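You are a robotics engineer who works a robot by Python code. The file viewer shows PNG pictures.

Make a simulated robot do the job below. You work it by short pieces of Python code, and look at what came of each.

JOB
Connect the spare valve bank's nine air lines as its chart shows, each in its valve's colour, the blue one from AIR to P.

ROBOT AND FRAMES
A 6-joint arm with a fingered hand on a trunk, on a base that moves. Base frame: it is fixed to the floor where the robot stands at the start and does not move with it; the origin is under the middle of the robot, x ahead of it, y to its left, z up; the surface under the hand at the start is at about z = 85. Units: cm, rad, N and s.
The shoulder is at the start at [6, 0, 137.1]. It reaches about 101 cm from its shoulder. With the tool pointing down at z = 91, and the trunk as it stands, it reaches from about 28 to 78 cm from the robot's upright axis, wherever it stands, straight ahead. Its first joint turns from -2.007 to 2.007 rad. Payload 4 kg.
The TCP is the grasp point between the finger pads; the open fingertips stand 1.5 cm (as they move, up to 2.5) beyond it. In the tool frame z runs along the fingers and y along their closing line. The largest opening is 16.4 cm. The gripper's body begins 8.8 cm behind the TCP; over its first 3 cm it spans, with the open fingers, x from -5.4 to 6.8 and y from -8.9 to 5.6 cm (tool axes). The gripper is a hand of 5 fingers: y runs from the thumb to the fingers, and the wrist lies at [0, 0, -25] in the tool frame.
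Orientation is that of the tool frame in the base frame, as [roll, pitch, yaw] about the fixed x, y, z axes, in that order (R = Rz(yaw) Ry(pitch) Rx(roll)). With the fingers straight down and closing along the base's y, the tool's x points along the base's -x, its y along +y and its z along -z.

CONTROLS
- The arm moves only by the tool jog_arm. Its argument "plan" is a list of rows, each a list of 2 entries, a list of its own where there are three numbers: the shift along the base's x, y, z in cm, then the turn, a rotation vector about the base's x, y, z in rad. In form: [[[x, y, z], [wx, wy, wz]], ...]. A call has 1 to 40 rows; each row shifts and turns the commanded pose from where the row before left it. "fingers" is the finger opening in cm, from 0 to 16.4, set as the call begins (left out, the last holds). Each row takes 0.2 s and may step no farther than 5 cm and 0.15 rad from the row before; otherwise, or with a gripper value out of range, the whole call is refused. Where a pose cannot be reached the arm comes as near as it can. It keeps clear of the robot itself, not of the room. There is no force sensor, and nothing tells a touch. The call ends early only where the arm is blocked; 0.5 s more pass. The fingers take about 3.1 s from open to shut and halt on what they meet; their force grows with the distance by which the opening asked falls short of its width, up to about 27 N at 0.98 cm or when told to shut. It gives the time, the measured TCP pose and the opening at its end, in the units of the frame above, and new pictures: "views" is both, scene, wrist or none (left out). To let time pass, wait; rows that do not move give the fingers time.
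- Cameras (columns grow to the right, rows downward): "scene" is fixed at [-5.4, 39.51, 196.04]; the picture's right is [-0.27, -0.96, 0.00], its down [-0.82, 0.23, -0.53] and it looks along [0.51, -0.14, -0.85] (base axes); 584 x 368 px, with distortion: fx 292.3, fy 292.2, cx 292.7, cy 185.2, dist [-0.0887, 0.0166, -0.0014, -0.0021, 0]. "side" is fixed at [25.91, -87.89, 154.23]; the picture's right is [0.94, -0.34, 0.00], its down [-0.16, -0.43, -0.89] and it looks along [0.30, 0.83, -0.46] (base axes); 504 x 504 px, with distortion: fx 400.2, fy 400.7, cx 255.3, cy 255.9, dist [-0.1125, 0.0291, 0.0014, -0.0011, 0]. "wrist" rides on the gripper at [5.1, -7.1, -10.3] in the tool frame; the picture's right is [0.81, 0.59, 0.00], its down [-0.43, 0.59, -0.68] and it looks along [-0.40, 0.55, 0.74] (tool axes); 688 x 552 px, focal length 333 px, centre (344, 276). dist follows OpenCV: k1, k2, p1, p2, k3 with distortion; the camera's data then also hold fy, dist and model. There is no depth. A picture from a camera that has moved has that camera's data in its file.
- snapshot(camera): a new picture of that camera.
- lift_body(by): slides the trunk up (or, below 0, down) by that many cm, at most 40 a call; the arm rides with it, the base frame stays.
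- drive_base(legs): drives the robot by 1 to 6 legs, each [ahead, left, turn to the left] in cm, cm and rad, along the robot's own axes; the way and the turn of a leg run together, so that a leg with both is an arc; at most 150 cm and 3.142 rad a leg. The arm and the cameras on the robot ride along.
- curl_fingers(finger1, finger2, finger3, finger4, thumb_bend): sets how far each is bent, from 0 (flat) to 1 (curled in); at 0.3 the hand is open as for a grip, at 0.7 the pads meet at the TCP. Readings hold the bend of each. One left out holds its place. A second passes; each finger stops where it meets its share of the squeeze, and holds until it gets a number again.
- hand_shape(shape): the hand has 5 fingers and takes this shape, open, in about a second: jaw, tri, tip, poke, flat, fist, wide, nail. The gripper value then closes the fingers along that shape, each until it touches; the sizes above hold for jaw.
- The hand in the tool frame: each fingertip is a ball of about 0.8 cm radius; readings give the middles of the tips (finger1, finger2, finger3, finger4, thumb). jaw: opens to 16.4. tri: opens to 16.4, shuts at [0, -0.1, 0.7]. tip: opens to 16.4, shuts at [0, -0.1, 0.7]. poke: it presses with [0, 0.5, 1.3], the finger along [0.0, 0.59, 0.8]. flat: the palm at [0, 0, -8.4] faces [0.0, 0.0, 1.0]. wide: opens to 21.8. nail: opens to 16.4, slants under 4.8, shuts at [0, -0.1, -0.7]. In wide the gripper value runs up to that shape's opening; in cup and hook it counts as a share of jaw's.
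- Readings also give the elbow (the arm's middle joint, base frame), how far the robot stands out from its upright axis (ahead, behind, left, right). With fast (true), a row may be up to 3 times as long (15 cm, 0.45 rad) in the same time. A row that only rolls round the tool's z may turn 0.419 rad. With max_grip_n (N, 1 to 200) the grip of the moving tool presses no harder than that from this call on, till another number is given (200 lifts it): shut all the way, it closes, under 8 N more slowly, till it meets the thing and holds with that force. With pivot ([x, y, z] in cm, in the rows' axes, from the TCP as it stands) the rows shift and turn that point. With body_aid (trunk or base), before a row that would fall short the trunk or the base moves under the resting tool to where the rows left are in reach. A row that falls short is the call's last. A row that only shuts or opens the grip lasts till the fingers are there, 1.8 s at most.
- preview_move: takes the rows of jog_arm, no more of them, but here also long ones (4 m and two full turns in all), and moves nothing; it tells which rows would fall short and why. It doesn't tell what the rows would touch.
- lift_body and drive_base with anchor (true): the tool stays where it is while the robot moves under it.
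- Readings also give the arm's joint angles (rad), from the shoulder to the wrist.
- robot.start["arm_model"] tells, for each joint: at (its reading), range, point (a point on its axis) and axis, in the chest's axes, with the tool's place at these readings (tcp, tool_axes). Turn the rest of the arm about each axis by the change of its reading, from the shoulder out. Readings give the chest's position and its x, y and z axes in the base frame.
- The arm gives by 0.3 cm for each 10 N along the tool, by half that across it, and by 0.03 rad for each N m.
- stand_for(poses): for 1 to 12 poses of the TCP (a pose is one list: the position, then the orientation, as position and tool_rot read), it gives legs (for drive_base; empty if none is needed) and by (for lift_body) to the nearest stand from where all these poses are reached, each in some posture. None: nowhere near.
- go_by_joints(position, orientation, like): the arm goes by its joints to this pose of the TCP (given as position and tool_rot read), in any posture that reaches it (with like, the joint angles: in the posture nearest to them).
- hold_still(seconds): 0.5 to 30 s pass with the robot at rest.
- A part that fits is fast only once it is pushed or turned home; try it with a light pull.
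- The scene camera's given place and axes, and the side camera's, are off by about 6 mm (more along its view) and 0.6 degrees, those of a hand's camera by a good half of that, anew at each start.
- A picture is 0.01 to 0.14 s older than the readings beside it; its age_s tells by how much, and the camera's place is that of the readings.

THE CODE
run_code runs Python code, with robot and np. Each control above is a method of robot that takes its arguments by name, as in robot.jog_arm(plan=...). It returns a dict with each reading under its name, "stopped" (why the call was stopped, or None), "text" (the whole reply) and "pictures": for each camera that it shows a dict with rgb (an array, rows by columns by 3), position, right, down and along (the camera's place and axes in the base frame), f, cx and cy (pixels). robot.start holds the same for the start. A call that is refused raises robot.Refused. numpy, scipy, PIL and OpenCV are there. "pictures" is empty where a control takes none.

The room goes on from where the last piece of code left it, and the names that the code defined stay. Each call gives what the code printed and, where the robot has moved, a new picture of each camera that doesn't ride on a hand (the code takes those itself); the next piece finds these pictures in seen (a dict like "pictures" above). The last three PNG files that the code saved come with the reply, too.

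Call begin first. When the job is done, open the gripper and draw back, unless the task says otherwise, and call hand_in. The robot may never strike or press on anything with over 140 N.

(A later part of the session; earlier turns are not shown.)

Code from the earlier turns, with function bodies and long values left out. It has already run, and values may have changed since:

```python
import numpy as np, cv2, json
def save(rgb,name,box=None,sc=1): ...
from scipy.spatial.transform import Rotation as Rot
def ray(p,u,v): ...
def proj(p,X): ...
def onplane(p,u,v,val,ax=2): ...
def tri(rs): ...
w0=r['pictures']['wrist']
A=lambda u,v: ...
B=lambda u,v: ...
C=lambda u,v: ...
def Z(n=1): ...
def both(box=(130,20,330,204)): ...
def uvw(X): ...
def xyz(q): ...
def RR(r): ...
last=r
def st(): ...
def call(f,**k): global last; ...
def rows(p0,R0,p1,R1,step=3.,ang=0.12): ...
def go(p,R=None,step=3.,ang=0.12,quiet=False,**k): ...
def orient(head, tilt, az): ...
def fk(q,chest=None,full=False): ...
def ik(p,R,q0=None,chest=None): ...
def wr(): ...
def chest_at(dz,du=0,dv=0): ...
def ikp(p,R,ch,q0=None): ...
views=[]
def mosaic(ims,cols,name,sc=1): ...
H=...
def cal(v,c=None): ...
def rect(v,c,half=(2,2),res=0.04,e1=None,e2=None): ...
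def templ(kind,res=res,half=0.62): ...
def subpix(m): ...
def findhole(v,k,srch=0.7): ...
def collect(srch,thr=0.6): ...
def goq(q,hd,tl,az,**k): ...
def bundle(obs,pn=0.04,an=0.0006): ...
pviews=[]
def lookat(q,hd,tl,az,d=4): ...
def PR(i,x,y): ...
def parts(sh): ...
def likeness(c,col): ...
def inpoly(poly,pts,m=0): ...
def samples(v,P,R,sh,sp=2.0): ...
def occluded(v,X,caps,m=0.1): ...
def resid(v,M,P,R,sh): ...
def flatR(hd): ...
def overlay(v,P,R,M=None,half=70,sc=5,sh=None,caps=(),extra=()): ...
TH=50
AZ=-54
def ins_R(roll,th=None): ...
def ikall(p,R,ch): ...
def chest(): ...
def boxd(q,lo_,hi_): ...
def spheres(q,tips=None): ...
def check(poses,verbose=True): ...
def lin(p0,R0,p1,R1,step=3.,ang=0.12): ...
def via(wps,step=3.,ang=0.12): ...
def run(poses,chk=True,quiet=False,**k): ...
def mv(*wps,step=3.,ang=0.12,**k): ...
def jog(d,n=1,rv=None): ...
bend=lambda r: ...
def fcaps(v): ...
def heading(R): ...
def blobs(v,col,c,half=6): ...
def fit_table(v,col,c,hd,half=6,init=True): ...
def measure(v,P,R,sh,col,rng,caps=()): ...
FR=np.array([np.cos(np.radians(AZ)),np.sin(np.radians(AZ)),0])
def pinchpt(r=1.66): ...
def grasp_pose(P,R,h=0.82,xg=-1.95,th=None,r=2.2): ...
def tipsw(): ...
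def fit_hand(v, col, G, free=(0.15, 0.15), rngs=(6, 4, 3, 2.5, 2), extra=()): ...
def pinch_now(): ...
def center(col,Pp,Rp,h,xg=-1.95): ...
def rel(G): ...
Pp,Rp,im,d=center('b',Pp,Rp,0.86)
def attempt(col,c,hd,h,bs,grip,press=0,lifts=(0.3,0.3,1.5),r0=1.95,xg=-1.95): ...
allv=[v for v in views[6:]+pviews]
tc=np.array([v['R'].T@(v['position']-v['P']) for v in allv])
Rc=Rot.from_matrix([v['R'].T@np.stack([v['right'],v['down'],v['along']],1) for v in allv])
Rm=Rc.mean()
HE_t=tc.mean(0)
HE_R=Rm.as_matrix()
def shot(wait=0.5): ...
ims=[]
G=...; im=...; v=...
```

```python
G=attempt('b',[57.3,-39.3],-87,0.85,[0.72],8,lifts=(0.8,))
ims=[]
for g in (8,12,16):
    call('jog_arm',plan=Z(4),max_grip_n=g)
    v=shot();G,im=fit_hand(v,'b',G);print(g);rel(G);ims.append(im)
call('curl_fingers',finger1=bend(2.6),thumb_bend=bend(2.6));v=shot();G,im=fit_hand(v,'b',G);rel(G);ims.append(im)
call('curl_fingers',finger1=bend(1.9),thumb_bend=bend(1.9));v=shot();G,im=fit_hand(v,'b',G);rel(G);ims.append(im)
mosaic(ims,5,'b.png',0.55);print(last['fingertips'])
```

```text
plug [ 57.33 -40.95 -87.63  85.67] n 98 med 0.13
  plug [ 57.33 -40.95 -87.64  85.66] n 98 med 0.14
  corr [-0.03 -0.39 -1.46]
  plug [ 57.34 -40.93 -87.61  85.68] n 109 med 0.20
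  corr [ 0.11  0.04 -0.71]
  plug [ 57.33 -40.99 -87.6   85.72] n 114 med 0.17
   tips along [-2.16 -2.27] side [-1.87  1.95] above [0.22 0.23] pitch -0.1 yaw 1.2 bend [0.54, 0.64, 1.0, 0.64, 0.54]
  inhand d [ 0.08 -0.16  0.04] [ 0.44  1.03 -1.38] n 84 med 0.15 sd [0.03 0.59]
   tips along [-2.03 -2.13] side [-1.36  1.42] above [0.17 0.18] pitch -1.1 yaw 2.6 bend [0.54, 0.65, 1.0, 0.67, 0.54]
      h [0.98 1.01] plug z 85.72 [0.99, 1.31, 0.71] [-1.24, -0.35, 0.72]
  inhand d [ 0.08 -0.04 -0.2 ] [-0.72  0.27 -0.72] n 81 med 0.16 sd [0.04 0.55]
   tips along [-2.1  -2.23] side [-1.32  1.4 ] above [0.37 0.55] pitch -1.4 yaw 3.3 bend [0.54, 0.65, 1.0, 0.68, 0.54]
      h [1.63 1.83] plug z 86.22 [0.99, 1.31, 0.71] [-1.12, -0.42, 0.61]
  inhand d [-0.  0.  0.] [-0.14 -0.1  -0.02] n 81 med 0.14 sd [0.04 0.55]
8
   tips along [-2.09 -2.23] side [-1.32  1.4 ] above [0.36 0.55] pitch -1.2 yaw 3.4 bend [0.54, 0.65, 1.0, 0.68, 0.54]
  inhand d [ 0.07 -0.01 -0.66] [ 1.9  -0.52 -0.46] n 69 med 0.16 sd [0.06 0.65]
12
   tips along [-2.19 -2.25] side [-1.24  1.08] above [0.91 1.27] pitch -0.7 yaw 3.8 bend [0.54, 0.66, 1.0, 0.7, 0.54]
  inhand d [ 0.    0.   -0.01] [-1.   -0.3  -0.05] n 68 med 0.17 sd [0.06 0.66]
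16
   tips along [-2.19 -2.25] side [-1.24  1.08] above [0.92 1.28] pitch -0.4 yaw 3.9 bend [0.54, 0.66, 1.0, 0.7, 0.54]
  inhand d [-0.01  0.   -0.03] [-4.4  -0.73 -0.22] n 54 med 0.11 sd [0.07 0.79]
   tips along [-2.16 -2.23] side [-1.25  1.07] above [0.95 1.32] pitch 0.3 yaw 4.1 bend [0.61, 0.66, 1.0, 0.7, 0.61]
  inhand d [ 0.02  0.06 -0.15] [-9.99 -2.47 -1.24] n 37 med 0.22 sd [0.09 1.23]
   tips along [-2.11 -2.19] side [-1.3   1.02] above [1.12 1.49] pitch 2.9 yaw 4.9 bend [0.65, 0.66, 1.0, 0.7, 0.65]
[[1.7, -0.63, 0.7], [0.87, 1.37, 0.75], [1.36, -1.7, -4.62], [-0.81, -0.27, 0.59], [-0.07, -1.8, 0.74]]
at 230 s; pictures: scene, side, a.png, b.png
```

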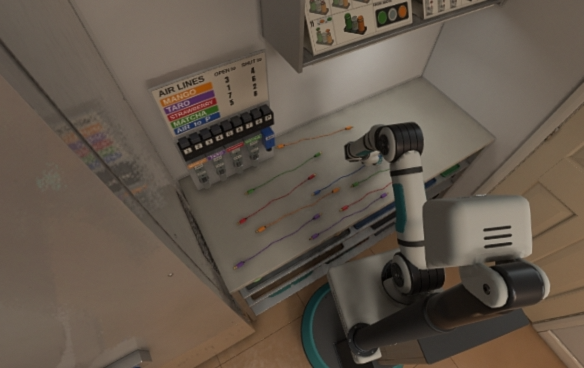

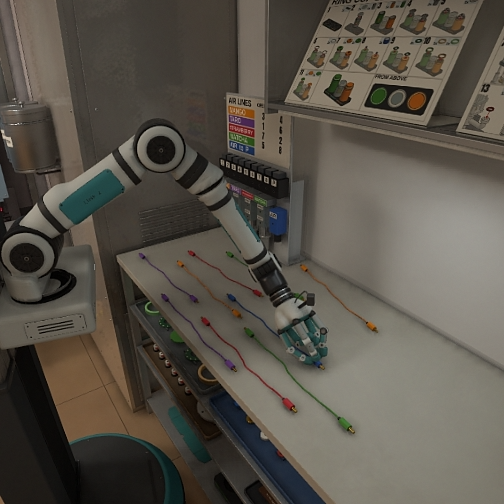

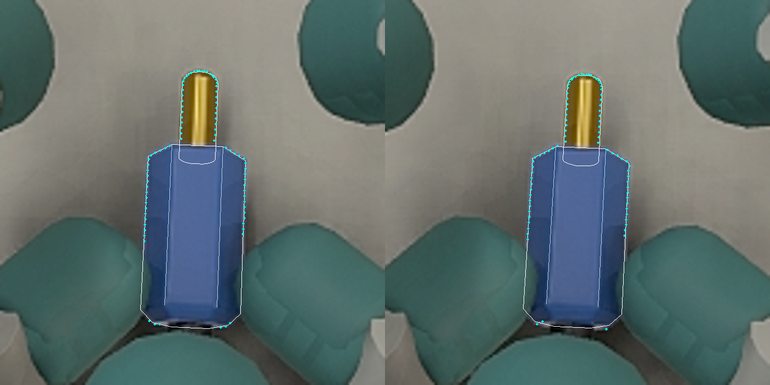

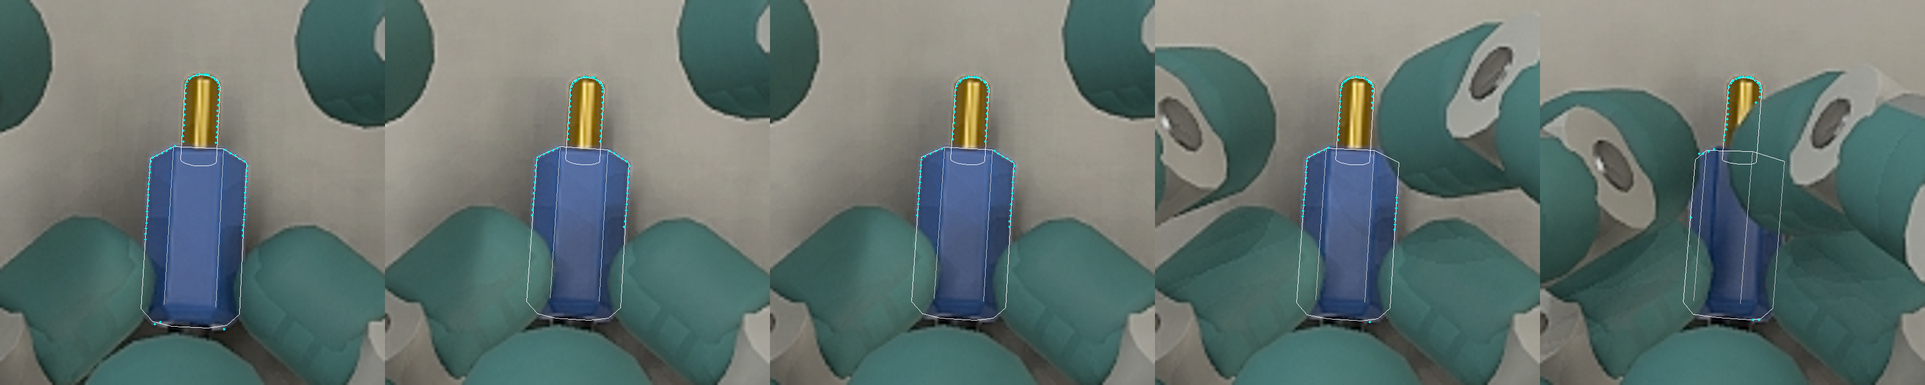

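```python
RF=2.8
call('curl_fingers',finger1=bend(4),thumb_bend=bend(4))
call('curl_fingers',finger2=bend(2.2),finger4=bend(2.2))
jog([0,0,1],2)
G=attempt('b',[57.3,-39.7],-88,0.84,[0.72],7,press=0.3,lifts=(0.3,0.5,1.5))
```

```text
plug [ 57.01 -41.21 -90.38  85.68] n 99 med 0.09
  plug [ 57.02 -41.21 -90.36  85.68] n 99 med 0.11
  corr [-0.26 -0.35 -1.08]
  plug [ 57.03 -41.11 -90.13  85.68] n 108 med 0.20
  corr [-0.05  0.08 -0.62]
  plug [ 57.05 -41.13 -90.21  85.72] n 113 med 0.19
   tips along [-1.97 -2.09] side [-1.98  1.8 ] above [0.16 0.25] pitch 0.0 yaw 3.8 bend [0.54, 0.64, 1.0, 0.64, 0.54]
  inhand d [ 0.15 -0.01  0.03] [1.15 1.13 1.64] n 83 med 0.15 sd [0.03 0.56]
   tips along [-1.92 -2.17] side [-1.4   1.36] above [0.17 0.23] pitch -1.1 yaw 2.2 bend [0.54, 0.66, 1.0, 0.66, 0.54]
      h [0.93 1.01] plug z 85.74 [0.84, 1.15, 0.83] [-1.42, -0.44, 0.67]
  inhand d [0.03 0.03 0.21] [-3.82  0.47  0.16] n 85 med 0.14 sd [0.04 0.58]
   tips along [-1.98 -2.  ] side [-1.42  1.44] above [0.06 0.13] pitch -1.6 yaw 2.0 bend [0.54, 0.67, 1.0, 0.66, 0.54]
      h [0.82 0.9 ] plug z 85.81 [0.87, 1.1, 0.74] [-1.38, -0.67, 0.76]
  inhand d [ 0.01  0.01 -0.19] [ 7.93 -0.42  0.15] n 82 med 0.12 sd [0.04 0.54]
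   tips along [-1.96 -2.01] side [-1.32  1.44] above [0.2  0.32] pitch -1.2 yaw 1.9 bend [0.54, 0.66, 1.0, 0.66, 0.54]
      h [0.98 1.1 ] plug z 85.74 [0.79, 1.05, 0.8] [-1.38, -0.67, 0.76]
  inhand d [ 0.04 -0.01 -0.58] [-4.79 -0.24 -0.37] n 72 med 0.15 sd [0.05 0.66]
   tips along [-2.05 -2.13] side [-1.25  1.23] above [0.68 0.76] pitch -0.9 yaw 2.3 bend [0.54, 0.67, 1.0, 0.67, 0.54]
      h [1.35 1.44] plug z 85.64 [0.62, 1.08, 0.82] [-1.34, -0.43, 0.78]
  inhand d [ 0.06  0.02 -1.39] [-5.68  0.99  0.09] n 67 med 0.16 sd [0.07 0.79]
   tips along [-2.15 -2.29] side [-1.27  1.23] above [2.06 2.36] pitch -1.9 yaw 2.2 bend [0.54, 0.67, 1.0, 0.67, 0.54]
      h [2.92 3.23] plug z 85.78 [0.62, 1.08, 0.82] [-1.28, -0.56, 0.6]
at 245 s; pictures: scene, side, a.png
```

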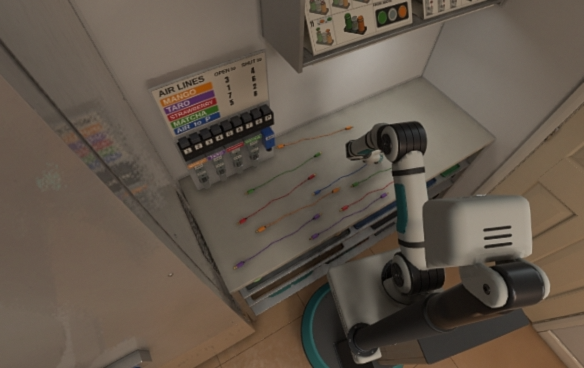

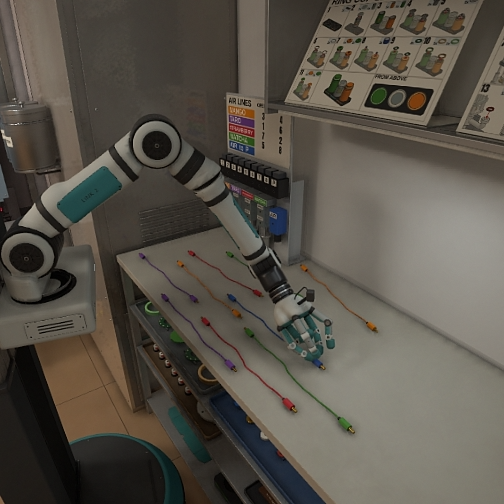

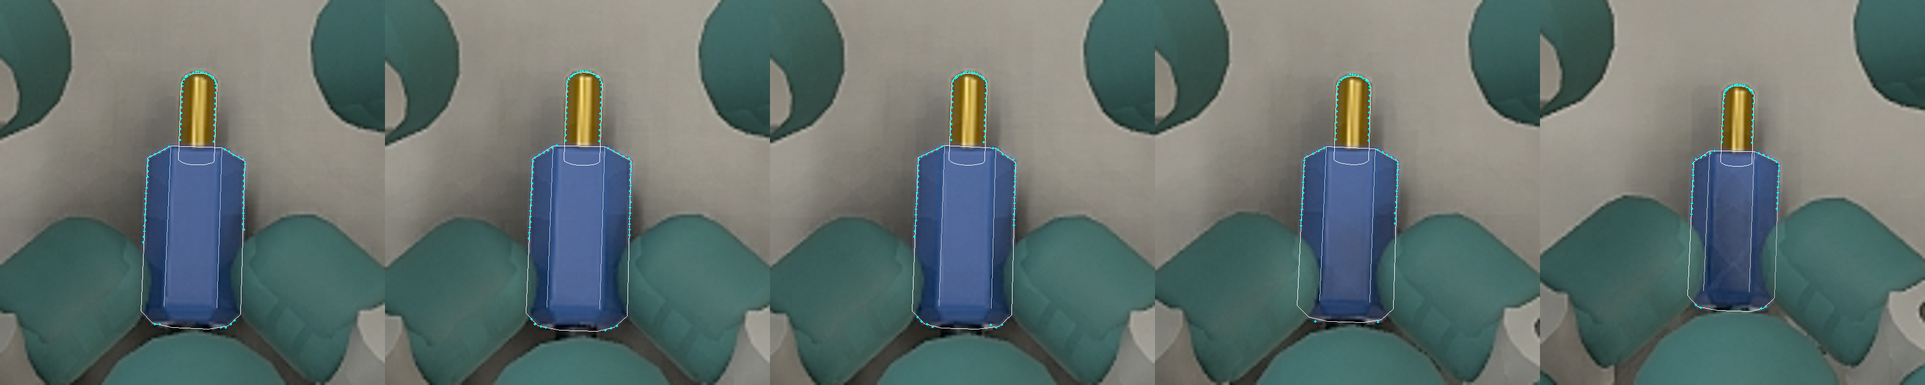

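```python
import io,contextlib
@contextlib.contextmanager
def mute():
    with contextlib.redirect_stdout(io.StringIO()): yield
def relv(G):
    t=np.array(last['fingertips'])[[1,3]]
    up=FR*np.sin(np.radians(TH))-np.array([0,0,np.cos(np.radians(TH))])
    a=G[1][:,0];upv=np.cross(np.cross(a,up),a);upv/=np.linalg.norm(upv);sdv=np.cross(upv,a);d=t-G[0]
    return np.array([(d@a).mean(),abs(d@sdv).mean(),(d@upv).mean(),np.degrees(np.arcsin(a@up))])
def approach(col,c,hd,h,r0=1.95,xg=-1.95):
    call('curl_fingers',finger2=bend(2.2),finger4=bend(2.2));call('curl_fingers',finger2=bend(r0),finger4=bend(r0))
    with mute():
        v=shot();Pp,Rp,im=fit_table(v,col,c,hd)
        Pp,Rp,im,d=center(col,Pp,Rp,1.5,xg);jog(d,2,Rot.from_matrix(orient(heading(Rp),TH,AZ)@st()[1].T).as_rotvec())
        Pp,Rp,im,d=center(col,Pp,Rp,h+.2,xg);jog(d,2)
        Pp,Rp,im,d=center(col,Pp,Rp,h,xg);jog(d,2)
        v=shot();Pp,Rp,im=fit_table(v,col,uvw(Pp-1.33*Rp[:,0]),heading(Rp),init=False)
    return (v['R'].T@(Pp-v['P']),v['R'].T@Rp),Pp,Rp
def look(G,col,tag='',wait=0.5):
    with mute():
        v=shot(wait);G,im=fit_hand(v,col,G)
    print('   ',tag,'along,side,above,pitch',relv(G),'plug z %.2f'%(v['P']+v['R']@G[0])[2],'tip h',tipsw()[[1,3],2]-85,last['bend'][1],last['bend'][3])
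    return G,im,v
pc=np.array([57.0,-39.9]);ph=-90
for (h,b,g) in [(0.95,0.72,5),(0.95,0.72,8),(0.95,0.72,12),(0.95,0.72,18),(0.92,0.686,200)]:
    print(h,b,g)
    call('jog_arm',plan=Z(1),max_grip_n=g)
    G,Pp,Rp=approach('b',pc,ph,h);pc=uvw(Pp-1.33*Rp[:,0])[:2];ph=heading(Rp)
    print('    open',relv(G))
    call('curl_fingers',finger2=b,finger4=b);G,im,v=look(G,'b','closed');G,im,v=look(G,'b','+2s',2)
    jog([0,0,0.4],2);G,im,v=look(G,'b','0.4')
    jog([0,0,1.1],3);G,im,v=look(G,'b','1.5');G,im,v=look(G,'b','+3s',3)
    dz=(v['P']+v['R']@G[0])[2]-85.72
    if dz>0.3: jog([0,0,-dz],3)
```

```text
0.95 0.72 5
    open [-2.16  1.93  0.24 -0.01]
    closed along,side,above,pitch [-2.05  1.38  0.33 -1.31] plug z 85.71 tip h [1.11 1.15] 0.66 0.67
    +2s along,side,above,pitch [-1.98  1.33  0.24 -1.44] plug z 85.73 tip h [1.05 1.08] 0.66 0.67
    0.4 along,side,above,pitch [-2.07  1.24  0.82 -0.88] plug z 85.66 tip h [1.39 1.53] 0.66 0.68
    1.5 along,side,above,pitch [-2.05  1.24  1.8  -1.09] plug z 85.75 tip h [2.47 2.61] 0.66 0.68
    +3s along,side,above,pitch [-2.05  1.24  1.88 -0.48] plug z 85.69 tip h [2.46 2.6 ] 0.66 0.68
0.95 0.72 8
    open [-2.04  1.91  0.3  -0.26]
    closed along,side,above,pitch [-1.89  1.34  0.28 -1.5 ] plug z 85.71 tip h [1.07 0.97] 0.67 0.66
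    +2s along,side,above,pitch [-1.93  1.31  0.35 -1.55] plug z 85.72 tip h [1.06 1.14] 0.67 0.66
    0.4 along,side,above,pitch [-2.01  1.09  0.98 -0.8 ] plug z 85.57 tip h [1.72 1.53] 0.67 0.68
    1.5 along,side,above,pitch [-2.    0.92  1.92 -1.27] plug z 85.68 tip h [2.69 2.56] 0.68 0.69
    +3s along,side,above,pitch [-1.99  0.92  1.94 -0.76] plug z 85.67 tip h [2.69 2.56] 0.68 0.69
0.95 0.72 12
    open [-2.08  1.93  0.24  0.24]
    closed along,side,above,pitch [-1.98  1.29  0.32 -1.07] plug z 85.64 tip h [0.98 1.07] 0.67 0.66
    +2s along,side,above,pitch [-1.98  1.29  0.32 -1.17] plug z 85.64 tip h [0.99 1.07] 0.67 0.66
    0.4 along,side,above,pitch [-2.09  0.99  0.91 -0.65] plug z 85.59 tip h [1.5  1.63] 0.68 0.68
    1.5 along,side,above,pitch [-2.08  0.99  0.96  0.89] plug z 86.70 tip h [2.64 2.56] 0.68 0.68
    +3s along,side,above,pitch [-2.09  1.    0.99  1.06] plug z 86.67 tip h [2.63 2.55] 0.68 0.68
0.95 0.72 18
    open [-2.    1.91  0.28  0.15]
    closed along,side,above,pitch [-1.81  1.24  0.34 -0.93] plug z 85.85 tip h [1.18 1.29] 0.66 0.68
    +2s along,side,above,pitch [-1.83  1.24  0.39 -1.09] plug z 85.79 tip h [1.18 1.29] 0.66 0.68
    0.4 along,side,above,pitch [-1.88  1.16  0.49 -1.22] plug z 85.97 tip h [1.43 1.55] 0.67 0.68
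    1.5 along,side,above,pitch [-1.93  1.07  0.73  0.05] plug z 86.95 tip h [2.49 2.63] 0.67 0.69
    +3s along,side,above,pitch [-1.92  1.07  0.73  0.12] plug z 86.96 tip h [2.49 2.63] 0.67 0.69
0.92 0.686 200
    open [-2.05  1.87  0.28  0.13]
    closed along,side,above,pitch [-1.85  1.26  0.43 -1.03] plug z 85.73 tip h [1.3  1.19] 0.67 0.68
    +2s along,side,above,pitch [-1.85  1.26  0.46 -0.74] plug z 85.70 tip h [1.3  1.19] 0.67 0.68
    0.4 along,side,above,pitch [-1.79  1.21  0.54 -1.06] plug z 85.85 tip h [1.54 1.47] 0.68 0.68
    1.5 along,side,above,pitch [-1.9   1.13  0.71 -0.05] plug z 86.88 tip h [2.7  2.58] 0.68 0.68
    +3s along,side,above,pitch [-2.11  1.2   2.19 -0.4 ] plug z 85.50 tip h [2.74 2.78] 0.68 0.68
at 329 s; pictures: scene, side
```

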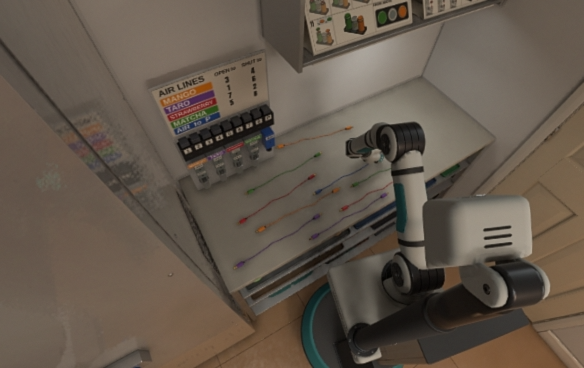

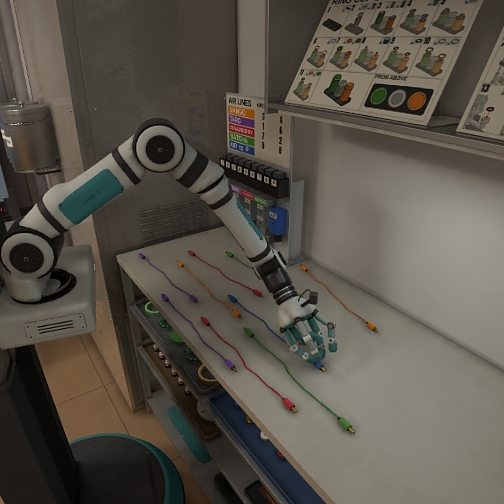

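```python
ims=[]
for (h,b,g) in [(0.86,0.72,18),(0.86,0.72,200),(0.86,0.76,14),(0.86,0.76,200),(0.86,0.70,200)]:
    print(h,b,g)
    call('jog_arm',plan=Z(1),max_grip_n=g)
    G,Pp,Rp=approach('b',pc,ph,h);pc=uvw(Pp-1.33*Rp[:,0])[:2];ph=heading(Rp)
    print('    open',relv(G))
    call('curl_fingers',finger2=b,finger4=b);G,im,v=look(G,'b','closed')
    jog([0,0,1.6],2);G,im,v=look(G,'b','1.6');G,im,v=look(G,'b','+3s',3)
    call('jog_arm',plan=[[xyz(d).tolist(),[0,0,0]] for d in ([2,0,0],[-2,0,0],[-2,0,0],[2,0,0],[0,-2,0],[0,2,0],[0,0,2],[0,0,-2])])
    G,im,v=look(G,'b','shaken');ims.append(im)
    dz=(v['P']+v['R']@G[0])[2]-85.72
    if dz>0.3: jog([0,0,-dz],3)
mosaic(ims,5,'a.png',0.55)
```

```text
0.86 0.72 18
    open [-2.13  1.72  0.17 -0.23]
    closed along,side,above,pitch [-2.06  1.53  0.09 -1.67] plug z 85.78 tip h [1.   0.83] 0.66 0.65
    1.6 along,side,above,pitch [ -1.77   1.92  -0.25 -18.89] plug z 86.83 tip h [2.23 2.07] 0.63 0.62
    +3s along,side,above,pitch [ -1.77   1.92  -0.23 -18.47] plug z 86.81 tip h [2.22 2.06] 0.63 0.62
    shaken along,side,above,pitch [-2.04  1.93  1.37 -3.14] plug z 85.61 tip h [2.13 1.98] 0.63 0.62
0.86 0.72 200
    open [-2.09  1.9   0.13 -0.12]
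    closed along,side,above,pitch [-1.95  1.18  0.34 -0.9 ] plug z 85.73 tip h [1.12 1.  ] 0.67 0.66
    1.6 along,side,above,pitch [-2.17  0.63  2.15 -0.33] plug z 85.62 tip h [2.94 2.65] 0.71 0.69
    +3s along,side,above,pitch [-2.19  0.63  2.2  -0.29] plug z 85.55 tip h [2.93 2.64] 0.71 0.69
    shaken along,side,above,pitch [-2.06  0.63  2.17 -0.3 ] plug z 85.54 tip h [2.88 2.59] 0.71 0.69
0.86 0.76 14
    open [-2.06  1.93  0.17  0.07]
    closed along,side,above,pitch [-1.92  1.22  0.49 -1.54] plug z 85.72 tip h [1.22 1.23] 0.69 0.69
    1.6 along,side,above,pitch [-2.1   1.05  0.97  0.74] plug z 86.65 tip h [2.45 2.5 ] 0.69 0.69
    +3s along,side,above,pitch [-2.1   1.05  0.98  0.9 ] plug z 86.65 tip h [2.45 2.5 ] 0.69 0.69
    shaken along,side,above,pitch [-2.08  1.05  0.96  1.95] plug z 86.78 tip h [2.65 2.7 ] 0.69 0.69
0.86 0.76 200
    open [-2.04  1.98  0.16  0.04]
    closed along,side,above,pitch [-1.92  1.01  0.6   0.64] plug z 85.78 tip h [1.34 1.39] 0.7 0.7
    1.6 along,side,above,pitch [-1.92  1.01  0.72  2.1 ] plug z 87.25 tip h [2.88 2.94] 0.7 0.7
    +3s along,side,above,pitch [-1.92  1.01  0.71  2.15] plug z 87.27 tip h [2.88 2.94] 0.7 0.7
    shaken along,side,above,pitch [-1.91  1.01  0.71  3.52] plug z 87.29 tip h [2.86 2.91] 0.7 0.7
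0.86 0.7 200
    open [-2.19  2.01  0.19 -0.02]
    closed along,side,above,pitch [-2.03  1.21  0.36 -1.08] plug z 85.60 tip h [0.97 0.99] 0.66 0.66
    1.6 along,side,above,pitch [-2.2   1.17  0.62 -2.83] plug z 86.72 tip h [2.51 2.43] 0.66 0.65
    +3s along,side,above,pitch [-2.23  1.16  0.6  -2.64] plug z 86.73 tip h [2.48 2.43] 0.66 0.65
    shaken along,side,above,pitch [-2.23  1.16  0.7  -2.25] plug z 86.50 tip h [2.32 2.27] 0.67 0.65
at 409 s; pictures: scene, side, a.png
```

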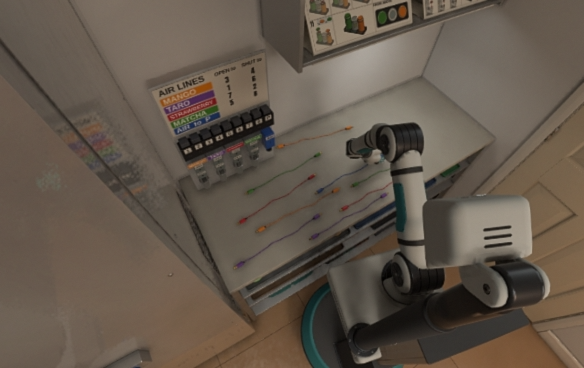

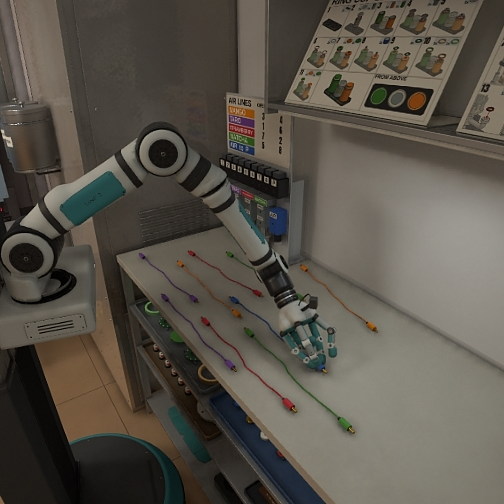

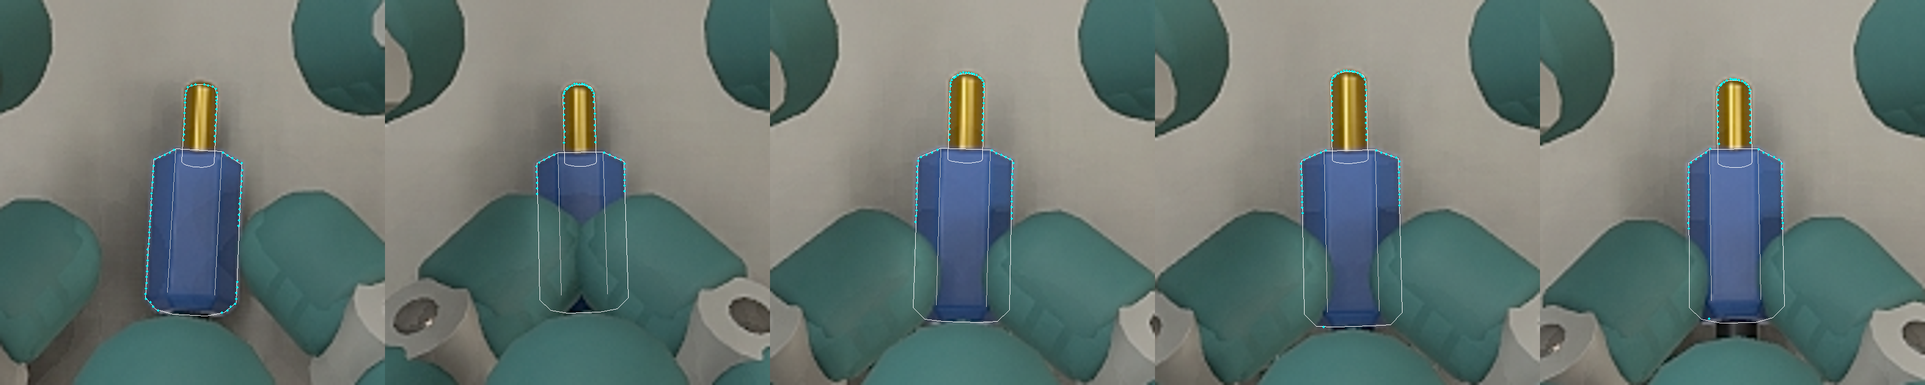

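```python
ims=[]
for (h,b,g,r0) in [(0.9,0.76,200,1.95),(0.9,0.85,200,1.95),(0.9,0.85,200,1.75),(0.9,0.76,200,1.75),(0.9,0.85,18,1.75)]:
    print(h,b,g,r0)
    call('jog_arm',plan=Z(1),max_grip_n=g)
    G,Pp,Rp=approach('b',pc,ph,h,r0);pc=uvw(Pp-1.33*Rp[:,0])[:2];ph=heading(Rp)
    print('    open',relv(G))
    call('curl_fingers',finger2=b,finger4=b);G,im,v=look(G,'b','closed',1.5)
    jog([0,0,1.6],2);G,im,v=look(G,'b','1.6');
    call('jog_arm',plan=[[xyz(d).tolist(),[0,0,0]] for d in ([2,0,0],[-2,0,0],[-2,0,0],[2,0,0],[0,-2,0],[0,2,0],[0,0,2],[0,0,-2])])
    G,im,v=look(G,'b','shaken',2);ims.append(im);print('      ',last['fingertips'][1],last['fingertips'][3])
    dz=(v['P']+v['R']@G[0])[2]-85.72
    if dz>0.3: jog([0,0,-dz],3)
mosaic(ims,5,'a.png',0.55)
```

```text
0.9 0.76 200 1.95
    open [-1.98  1.92  0.1  -0.06]
    closed along,side,above,pitch [-2.06  1.03  0.62  0.7 ] plug z 85.75 tip h [1.32 1.35] 0.7 0.7
    1.6 along,side,above,pitch [-2.08  1.05  0.71  2.19] plug z 87.30 tip h [2.82 2.87] 0.7 0.7
    shaken along,side,above,pitch [-2.01  1.03  0.73  3.4 ] plug z 87.29 tip h [2.82 2.87] 0.7 0.7
       [0.71, 0.87, 0.49] [-0.89, -0.43, 0.53]
0.9 0.85 200 1.95
    open [-2.13  1.89  0.21  0.08]
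    closed along,side,above,pitch [-2.08  1.14  0.73  8.16] plug z 86.12 tip h [1.54 1.47] 0.71 0.71
    1.6 along,side,above,pitch [-2.07  1.14  0.73  8.55] plug z 87.76 tip h [3.2  3.13] 0.71 0.71
    shaken along,side,above,pitch [-2.04  1.14  0.67 11.52] plug z 88.04 tip h [3.34 3.27] 0.71 0.71
       [0.88, 0.73, 0.21] [-1.01, -0.56, 0.23]
0.9 0.85 200 1.75
    open [-2.04  1.71  0.27  0.02]
    closed along,side,above,pitch [-1.95  1.1   0.69  4.66] plug z 85.99 tip h [1.62 1.53] 0.7 0.7
    1.6 along,side,above,pitch [-1.95  1.1   0.75  5.39] plug z 87.66 tip h [3.29 3.19] 0.7 0.7
    shaken along,side,above,pitch [-1.94  1.1   0.75  6.5 ] plug z 87.70 tip h [3.27 3.17] 0.7 0.7
       [0.79, 0.65, 0.38] [-1.03, -0.59, 0.45]
0.9 0.76 200 1.75
    open [-1.96  1.81  0.14  0.05]
    closed along,side,above,pitch [-1.99  1.03  0.71  1.21] plug z 85.66 tip h [1.36 1.33] 0.7 0.7
    1.6 along,side,above,pitch [-1.98  1.04  0.7   4.2 ] plug z 87.39 tip h [2.96 3.03] 0.7 0.7
    shaken along,side,above,pitch [-1.97  1.04  0.7   5.3 ] plug z 87.30 tip h [2.79 2.85] 0.7 0.7
       [0.65, 0.72, 0.5] [-1.0, -0.55, 0.48]
0.9 0.85 18 1.75
    open [-1.98  1.77  0.24 -0.01]
    closed along,side,above,pitch [-1.95  1.18  0.52  3.85] plug z 86.02 tip h [1.44 1.4 ] 0.7 0.7
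    1.6 along,side,above,pitch [-1.9   1.08  0.59  6.32] plug z 87.70 tip h [3.07 3.04] 0.7 0.7
    shaken along,side,above,pitch [-1.89  1.08  0.61  7.72] plug z 87.69 tip h [3.04 3.01] 0.7 0.7
       [0.74, 0.76, 0.48] [-1.05, -0.44, 0.44]
at 489 s; pictures: scene, side, a.png
```

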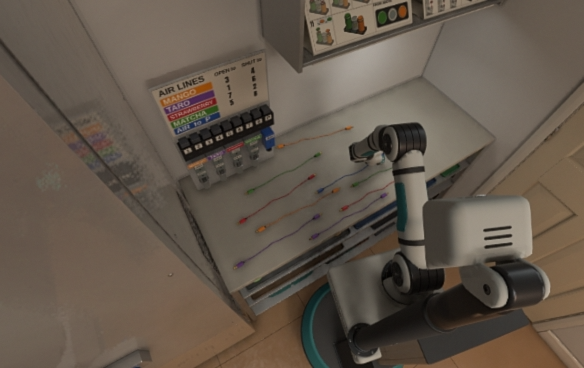

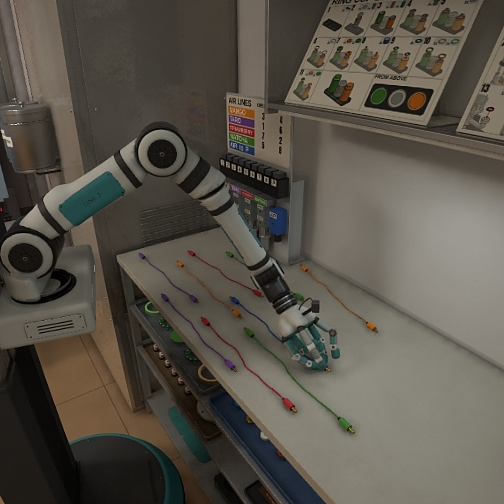

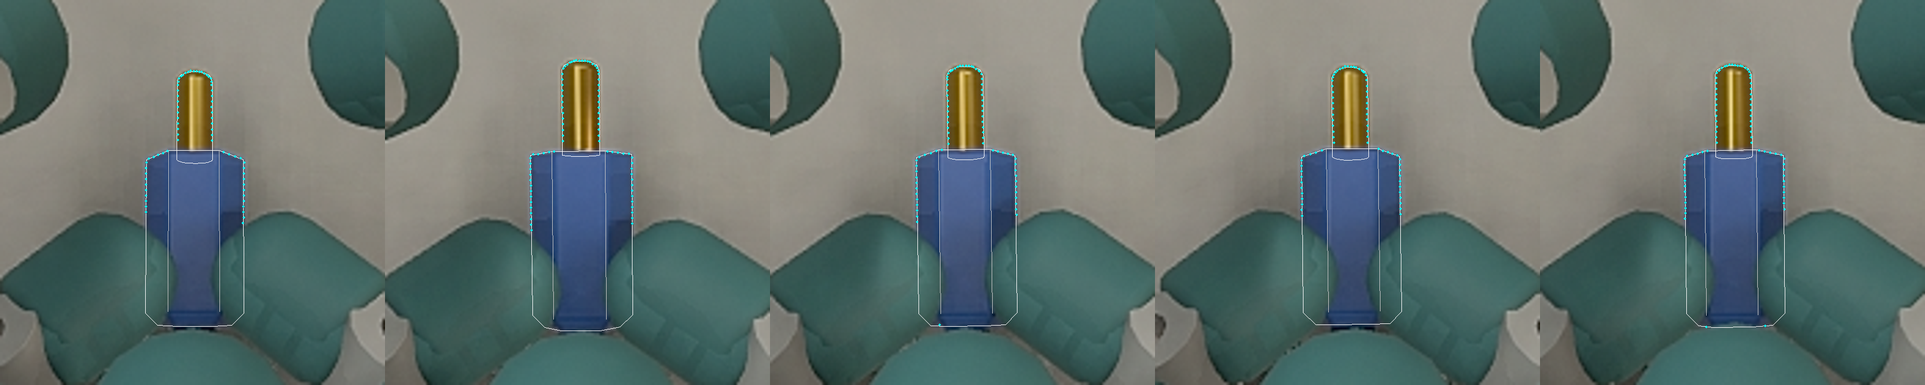

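```python
call('jog_arm',plan=Z(1),max_grip_n=200)
G,Pp,Rp=approach('b',pc,ph,0.9,1.8);print(uvw(Pp))
call('curl_fingers',finger2=.78,finger4=.78);G,im,v=look(G,'b','closed',1.0)
jog([0,0,1.6],2);G,im,v=look(G,'b','1.6');ims=[im]
for q in ([57,-34,97],[58,-22,108],[58,-12,119],[58,-8,128]):
    mv((xyz(q),None),step=2,quiet=True);G,im,v=look(G,'b',str(q));ims.append(im)
    if relv(G)[2]>1.3: break
mosaic(ims,5,'a.png',0.55)
```

```text
[ 57.5  -42.93  85.67]
    closed along,side,above,pitch [-2.01  1.08  0.66  4.16] plug z 85.85 tip h [1.43 1.27] 0.71 0.68
    1.6 along,side,above,pitch [-2.01  1.08  0.7   5.01] plug z 87.41 tip h [3.04 2.88] 0.71 0.68
    [57, -34, 97] along,side,above,pitch [-1.98  1.08  0.57  5.68] plug z 96.26 tip h [11.71 11.55] 0.71 0.68
    [58, -22, 108] along,side,above,pitch [-1.98  1.08  0.58  7.16] plug z 107.13 tip h [22.66 22.5 ] 0.71 0.68
    [58, -12, 119] along,side,above,pitch [-1.99  1.04  0.65  8.39] plug z 118.12 tip h [33.69 33.32] 0.71 0.68
  CHECK BAD e 2.30 jump 0.04 j4..6 [-0.89  1.35 -1.91] [-0.87  1.41 -1.82] {}
Traceback (most recent call last):
  File "code33", line 6, in <module>
    mv((xyz(q),None),step=2,quiet=True);G,im,v=look(G,'b',str(q));ims.append(im)
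    ~~^^^^^^^^^^^^^^^^^^^^^^^^^^^^^^^^^
  File "code17", line 46, in mv
    def mv(*wps,step=3.,ang=0.12,**k): return run(via(wps,step,ang),**k)
                                              ~~~^^^^^^^^^^^^^^^^^^^^^^^
  File "code17", line 36, in run
    if not ok or any(d<(0 if kk[1]!='tip' else -0.4) for kk,d in near.items()): raise RuntimeError('path refused by my check '+str(near))
                                                                                ^^^^^^^^^^^^^^^^^^^^^^^^^^^^^^^^^^^^^^^^^^^^^^^^^^^^^^^^^
RuntimeError: path refused by my check {}
at 508 s; pictures: scene, side
```

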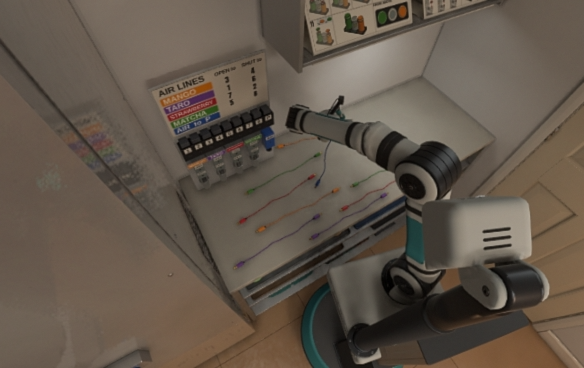

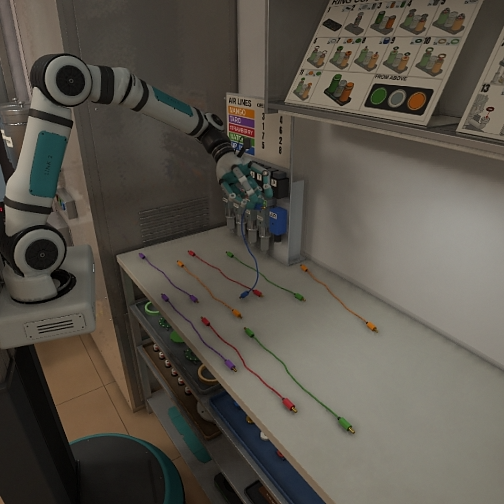

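```python
mv((xyz([60,-8,128]),orient(-50,TH,AZ)),step=1.5,ang=0.08);G,im,v=look(G,'b','up',1)
a=robot.snapshot(camera='side')['pictures']['side']['rgb']
mv((xyz([61,-26,128]),orient(-50,TH,AZ)),step=1.5);G,im,v=look(G,'b','over',2)
b=robot.snapshot(camera='side')['pictures']['side']['rgb']
mosaic([a[80:400,150:400],b[80:400,150:400]],2,'a.png',3)
```

```text
check ok e 0.00 jump 0.08 j4..6 [-0.95  0.99 -2.28] [-0.92  1.28 -1.84] {}
  at [ 60.05  -7.82 127.93] err [ 0.05  0.18 -0.07] 0.007 q [-0.918, 0.997, -2.286]
    up along,side,above,pitch [-1.78  1.05  0.71 25.63] plug z 127.71 tip h [42.58 42.48] 0.71 0.69
  check ok e 0.00 jump 0.03 j4..6 [-0.92  0.68 -2.62] [-0.82  0.97 -2.3 ] {}
  at [ 60.98 -26.07 127.95] err [-0.02 -0.07 -0.05] 0.002 q [-0.815, 0.681, -2.628]
    over along,side,above,pitch [-1.7   1.05  0.78 33.13] plug z 127.86 tip h [42.59 42.5 ] 0.71 0.69
at 522 s; pictures: scene, side, a.png
```

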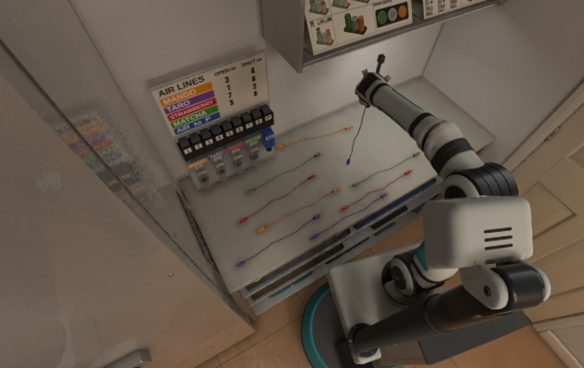

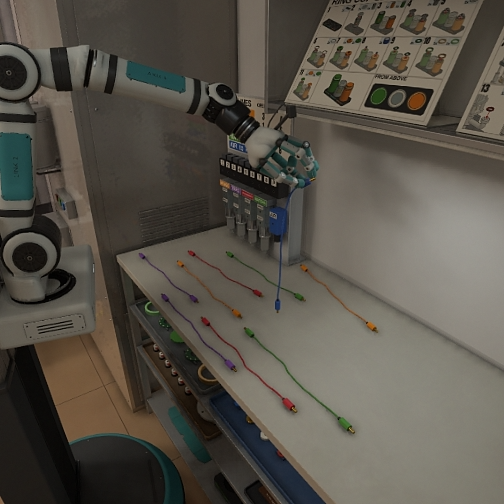

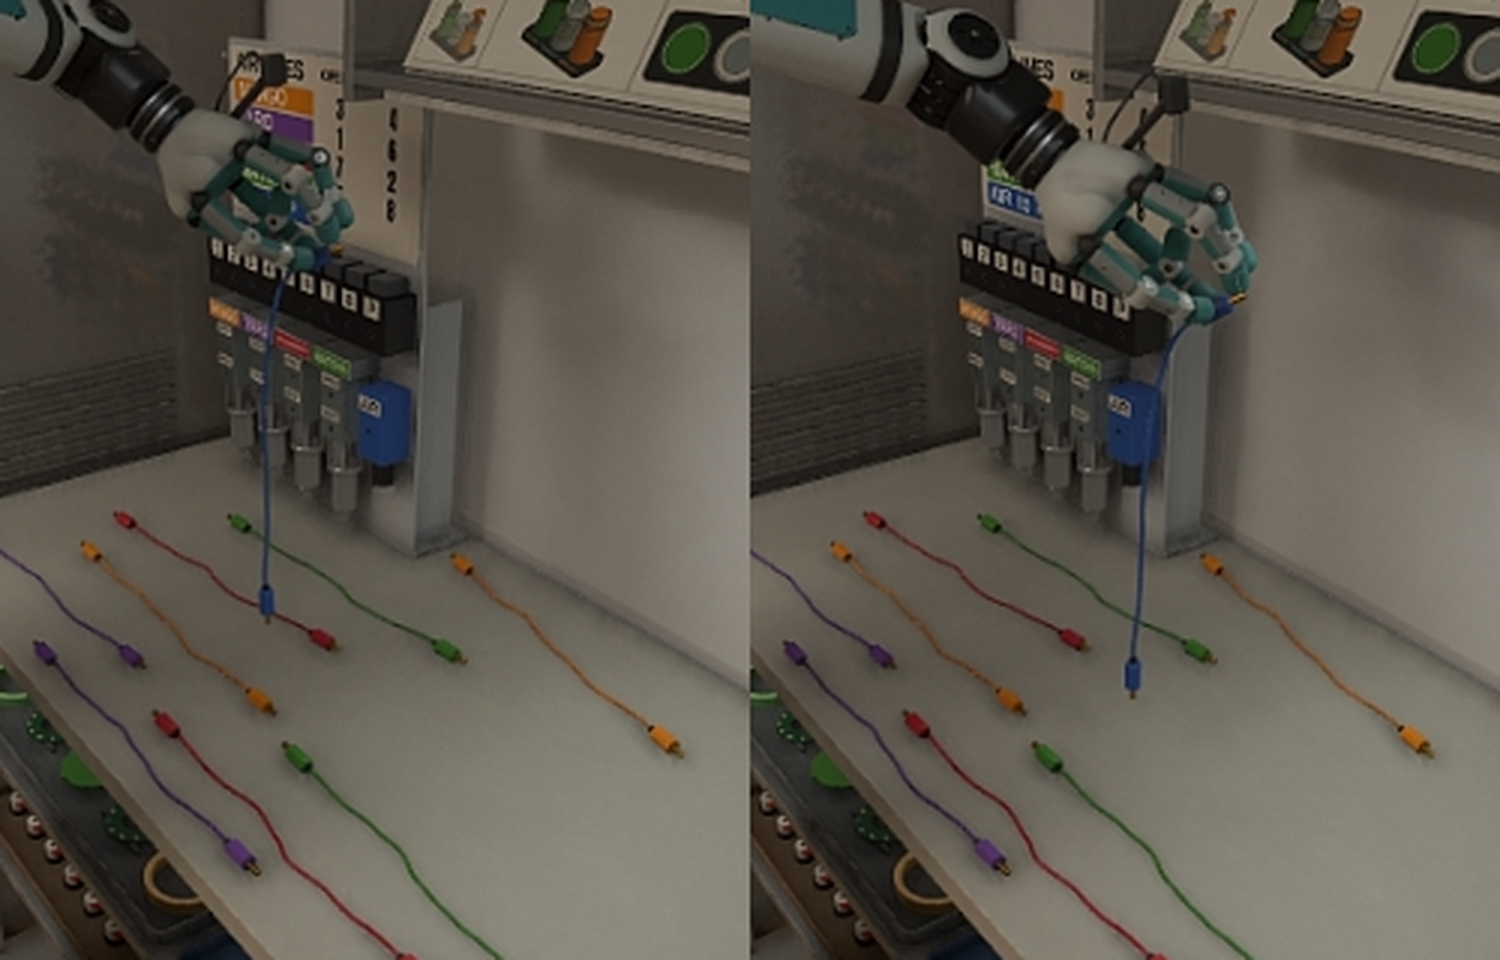

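```python
mv((xyz([59,0,128]),orient(-50,TH,AZ)),step=1.5);call('hold_still',seconds=2)
mv((xyz([58.5,-1,123]),orient(-55,TH,AZ)),(xyz([58,-8,117]),orient(-70,TH,AZ)),(xyz([57.5,-22,102]),orient(-88,TH,AZ)),(xyz([57.5,-33,90]),None),(xyz([57.5,-35,87.8]),None),step=1.5,ang=0.08)
call('curl_fingers',finger2=bend(2.4),finger4=bend(2.4))
jog([0,0,8],4)
for dz in (-45,-55,-62):
  print(dz)
  for k in ['AIR','gS','gO','rS','pS','oS','oO']:
    print(' ',k,[(ro,[np.round(q[4:],2).tolist() for q in ikall(xyz(H[k]-[2.5,0,0]),ins_R(ro,44),chest_at(dz))]) for ro in (0,-15,-30)])
```

```text
check ok e 0.00 jump 0.04 j4..6 [-0.93  0.7  -2.58] [-0.84  1.13 -2.16] {}
  at [ 58.96  -0.11 127.88] err [-0.04 -0.11 -0.12] 0.007 q [-0.932, 1.126, -2.166]
  check ok e 0.00 jump 0.05 j4..6 [-1.41  0.83 -2.12] [-0.94  1.15 -1.32] {('table', 'tip'): 1.5}
  at [ 57.63 -35.07  87.78] err [ 0.13 -0.07 -0.02] 0.006 q [-1.401, 0.833, -1.337]
-45
  AIR [(0, [[-0.19, 0.58, 2.78]]), (-15, [[0.28, 0.54, 2.5]]), (-30, [[0.75, 0.58, 2.21]])]
  gS [(0, []), (-15, [[0.1, 0.48, 2.75]]), (-30, [[0.68, 0.45, 2.35]])]
  gO [(0, [[-0.31, 0.68, 2.96]]), (-15, [[0.08, 0.58, 2.77]]), (-30, [[0.57, 0.53, 2.47]])]
  rS [(0, []), (-15, []), (-30, [[0.45, 0.4, 2.65]])]
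  pS [(0, [[-0.53, 0.77, -2.98]]), (-15, []), (-30, [[0.18, 0.39, 2.98]])]
  oS [(0, [[-0.55, 0.89, -2.92]]), (-15, [[-0.36, 0.66, -2.89]]), (-30, [[-0.06, 0.43, -3.0]])]
  oO [(0, [[-0.51, 0.99, -2.99]]), (-15, [[-0.32, 0.76, -2.95]]), (-30, [])]
-55
  AIR [(0, [[-0.14, 0.83, 2.72]]), (-15, [[0.2, 0.78, 2.6]]), (-30, [[0.57, 0.77, 2.45]])]
  gS [(0, [[-0.27, 0.82, 2.9]]), (-15, [[0.07, 0.72, 2.78]]), (-30, [[0.47, 0.66, 2.6]])]
  gO [(0, [[-0.24, 0.92, 2.87]]), (-15, [[0.06, 0.83, 2.8]]), (-30, [[0.42, 0.75, 2.67]])]
  rS [(0, []), (-15, [[-0.08, 0.74, 2.99]]), (-30, [[0.3, 0.62, 2.83]])]
  pS [(0, []), (-15, []), (-30, [])]
  oS [(0, []), (-15, []), (-30, [])]
  oO [(0, []), (-15, []), (-30, [])]
-62
  AIR [(0, [[-0.12, 1.02, 2.68]]), (-15, [[0.17, 0.97, 2.64]]), (-30, [[0.49, 0.93, 2.57]])]
  gS [(0, [[-0.23, 1.0, 2.84]]), (-15, [[0.06, 0.9, 2.8]]), (-30, [[0.39, 0.82, 2.71]])]
  gO [(0, [[-0.21, 1.13, 2.81]]), (-15, [[0.05, 1.03, 2.81]]), (-30, [[0.35, 0.93, 2.76]])]
  rS [(0, [[-0.32, 1.08, 2.97]]), (-15, [[-0.06, 0.93, 2.97]]), (-30, [[0.24, 0.79, 2.9]])]
  pS [(0, []), (-15, []), (-30, [])]
  oS [(0, []), (-15, []), (-30, [])]
  oO [(0, []), (-15, []), (-30, [])]
at 541 s; pictures: scene, side
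```

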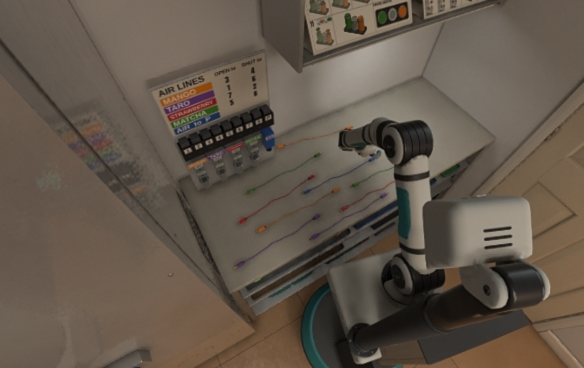

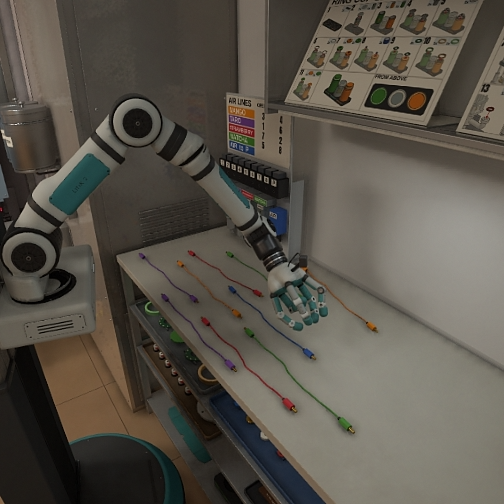

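```python
def openpinch(r=2.2):
    call('curl_fingers',finger2=bend(r),finger4=bend(r))
def pick(col,c,hd,tool_hd=None,th=None,b=0.78,h=0.9,xg=-1.95,tries=3,half=5):
    th=th or TH
    for t in range(tries):
        call('curl_fingers',finger2=bend(2.2),finger4=bend(2.2),finger1=bend(4),thumb_bend=bend(4));call('curl_fingers',finger2=bend(1.85),finger4=bend(1.85))
        v=shot();Pp,Rp,im0=fit_table(v,col,c,hd,half)
        save(im0,'pick0.png')
        hd=heading(Rp);Rt=orient(hd if tool_hd is None else tool_hd,th,AZ)
        tgt=Pp+Rp[:,0]*(xg-0.08);tgt[2]=85+2.2
        mv((tgt-Rt@pinchpt(2.0),Rt),step=2,ang=0.08,quiet=True)
        with mute():
            for hh in (1.6,h+.2,h):
                Pp,Rp,im,d=center(col,Pp,Rp,hh,xg)
                if np.linalg.norm(d[:2])>1: raise RuntimeError('plug moved '+str(d))
                jog(d,2)
            v=shot();Pp,Rp,im=fit_table(v,col,uvw(Pp-1.33*Rp[:,0]),heading(Rp),init=False)
        G=(v['R'].T@(Pp-v['P']),v['R'].T@Rp);c=uvw(Pp-1.33*Rp[:,0])[:2]
        print('    open',relv(G))
        call('curl_fingers',finger2=b,finger4=b);G,im,v=look(G,col,'closed',1.0)
        jog([0,0,1.8],2);G,im2,v=look(G,col,'lifted')
        rv=relv(G)
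        mosaic([im0,im,im2],3,'pick0.png',0.5)
        if rv[2]<1.0 and 0.9<rv[1]<1.4 and (v['P']+v['R']@G[0])[2]>86.8: return G
        print('  pick failed')
        if (v['P']+v['R']@G[0])[2]>86.3: jog([0,0,-1.2],2)
        openpinch();jog([0,0,2],2)
    raise RuntimeError('no grip')
def putdown(q,R=None,**k):
    mv((xyz([q[0],q[1],87.2]),R),step=1.5,**k);openpinch(2.4);jog([0,0,8],4)
mv((xyz([72,-13,94]),orient(-76,TH,AZ)))
G=pick('g',[73.2,-14.5],-86,tool_hd=-76)
mv((xyz([68,-25,89]),orient(-88,TH,AZ)),(xyz([67,-44,88.5]),orient(-90,TH,AZ)),step=1.5)
putdown([67,-45])
```

```text
check ok e 0.00 jump 0.06 j4..6 [-1.28  0.87 -1.61] [-1.1   1.02 -1.5 ] {}
  at [ 72.02 -12.86  94.16] err [0.02 0.14 0.16] 0.005 q [-1.096, 1.026, -1.602]
Traceback (most recent call last):
  File "code36", line 32, in <module>
    G=pick('g',[73.2,-14.5],-86,tool_hd=-76)
  File "code36", line 7, in pick
    v=shot();Pp,Rp,im0=fit_table(v,col,c,hd,half)
                       ~~~~~~~~~^^^^^^^^^^^^^^^^^
  File "code19", line 29, in fit_table
    b=blobs(v,col,c,half)[0];c=b[0];h=b[1]
      ~~~~~~~~~~~~~~~~~~~^^^
IndexError: list index out of range
at 546 s; pictures: scene, side
```

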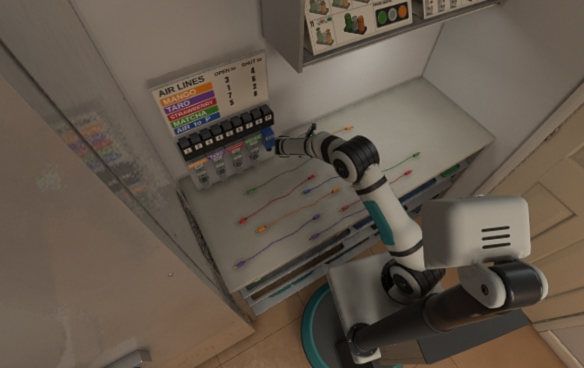

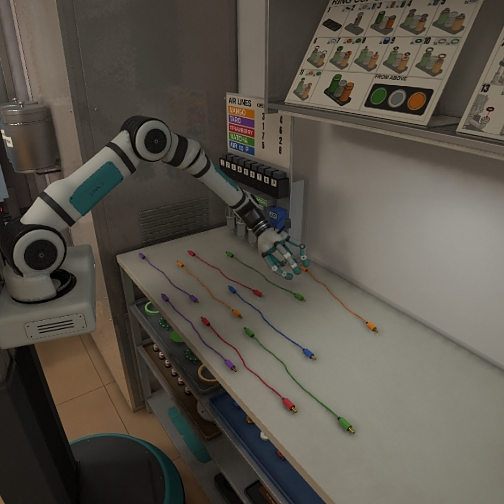

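```python
v=shot();save(v['rgb'],'a.png',None,1.3)
for nm,vv,q in [('g',v,[73.2,-14.5,86.2]),('r',v,[64.3,-5,86.2])]:
    u=proj(cal(vv),xyz(q))[0].astype(int);print(nm,u,vv['rgb'][u[1]-3:u[1]+4:3,u[0]-9:u[0]+10:3].reshape(-1,3).tolist() if 0<u[0]<688 and 0<u[1]<552 else None)
print(w0['rgb'][213,205],w0['rgb'][83,360],w0['rgb'][160,354],w0['rgb'][21,253])
```

```text
g [330 263] [[71, 67, 61], [52, 64, 42], [36, 62, 24], [49, 79, 39], [59, 88, 50], [60, 89, 51], [61, 90, 52], [69, 66, 60], [36, 53, 26], [33, 60, 22], [62, 91, 53], [58, 87, 50], [61, 90, 53], [60, 90, 51], [68, 67, 60], [36, 56, 24], [35, 63, 23], [59, 87, 50], [61, 89, 53], [59, 88, 51], [63, 93, 52]]
r [436 448] [[44, 40, 36], [36, 32, 28], [56, 15, 16], [65, 13, 16], [66, 15, 17], [78, 13, 18], [95, 26, 29], [41, 39, 33], [36, 31, 27], [57, 16, 16], [65, 15, 16], [66, 15, 17], [78, 11, 15], [95, 25, 28], [43, 40, 35], [35, 30, 26], [58, 14, 15], [65, 14, 16], [67, 15, 17], [76, 9, 11], [94, 25, 28]]
[175  97  24] [ 85  53 105] [43 78 27] [159  50  55]
at 546 s; pictures: scene, side, a.png
```

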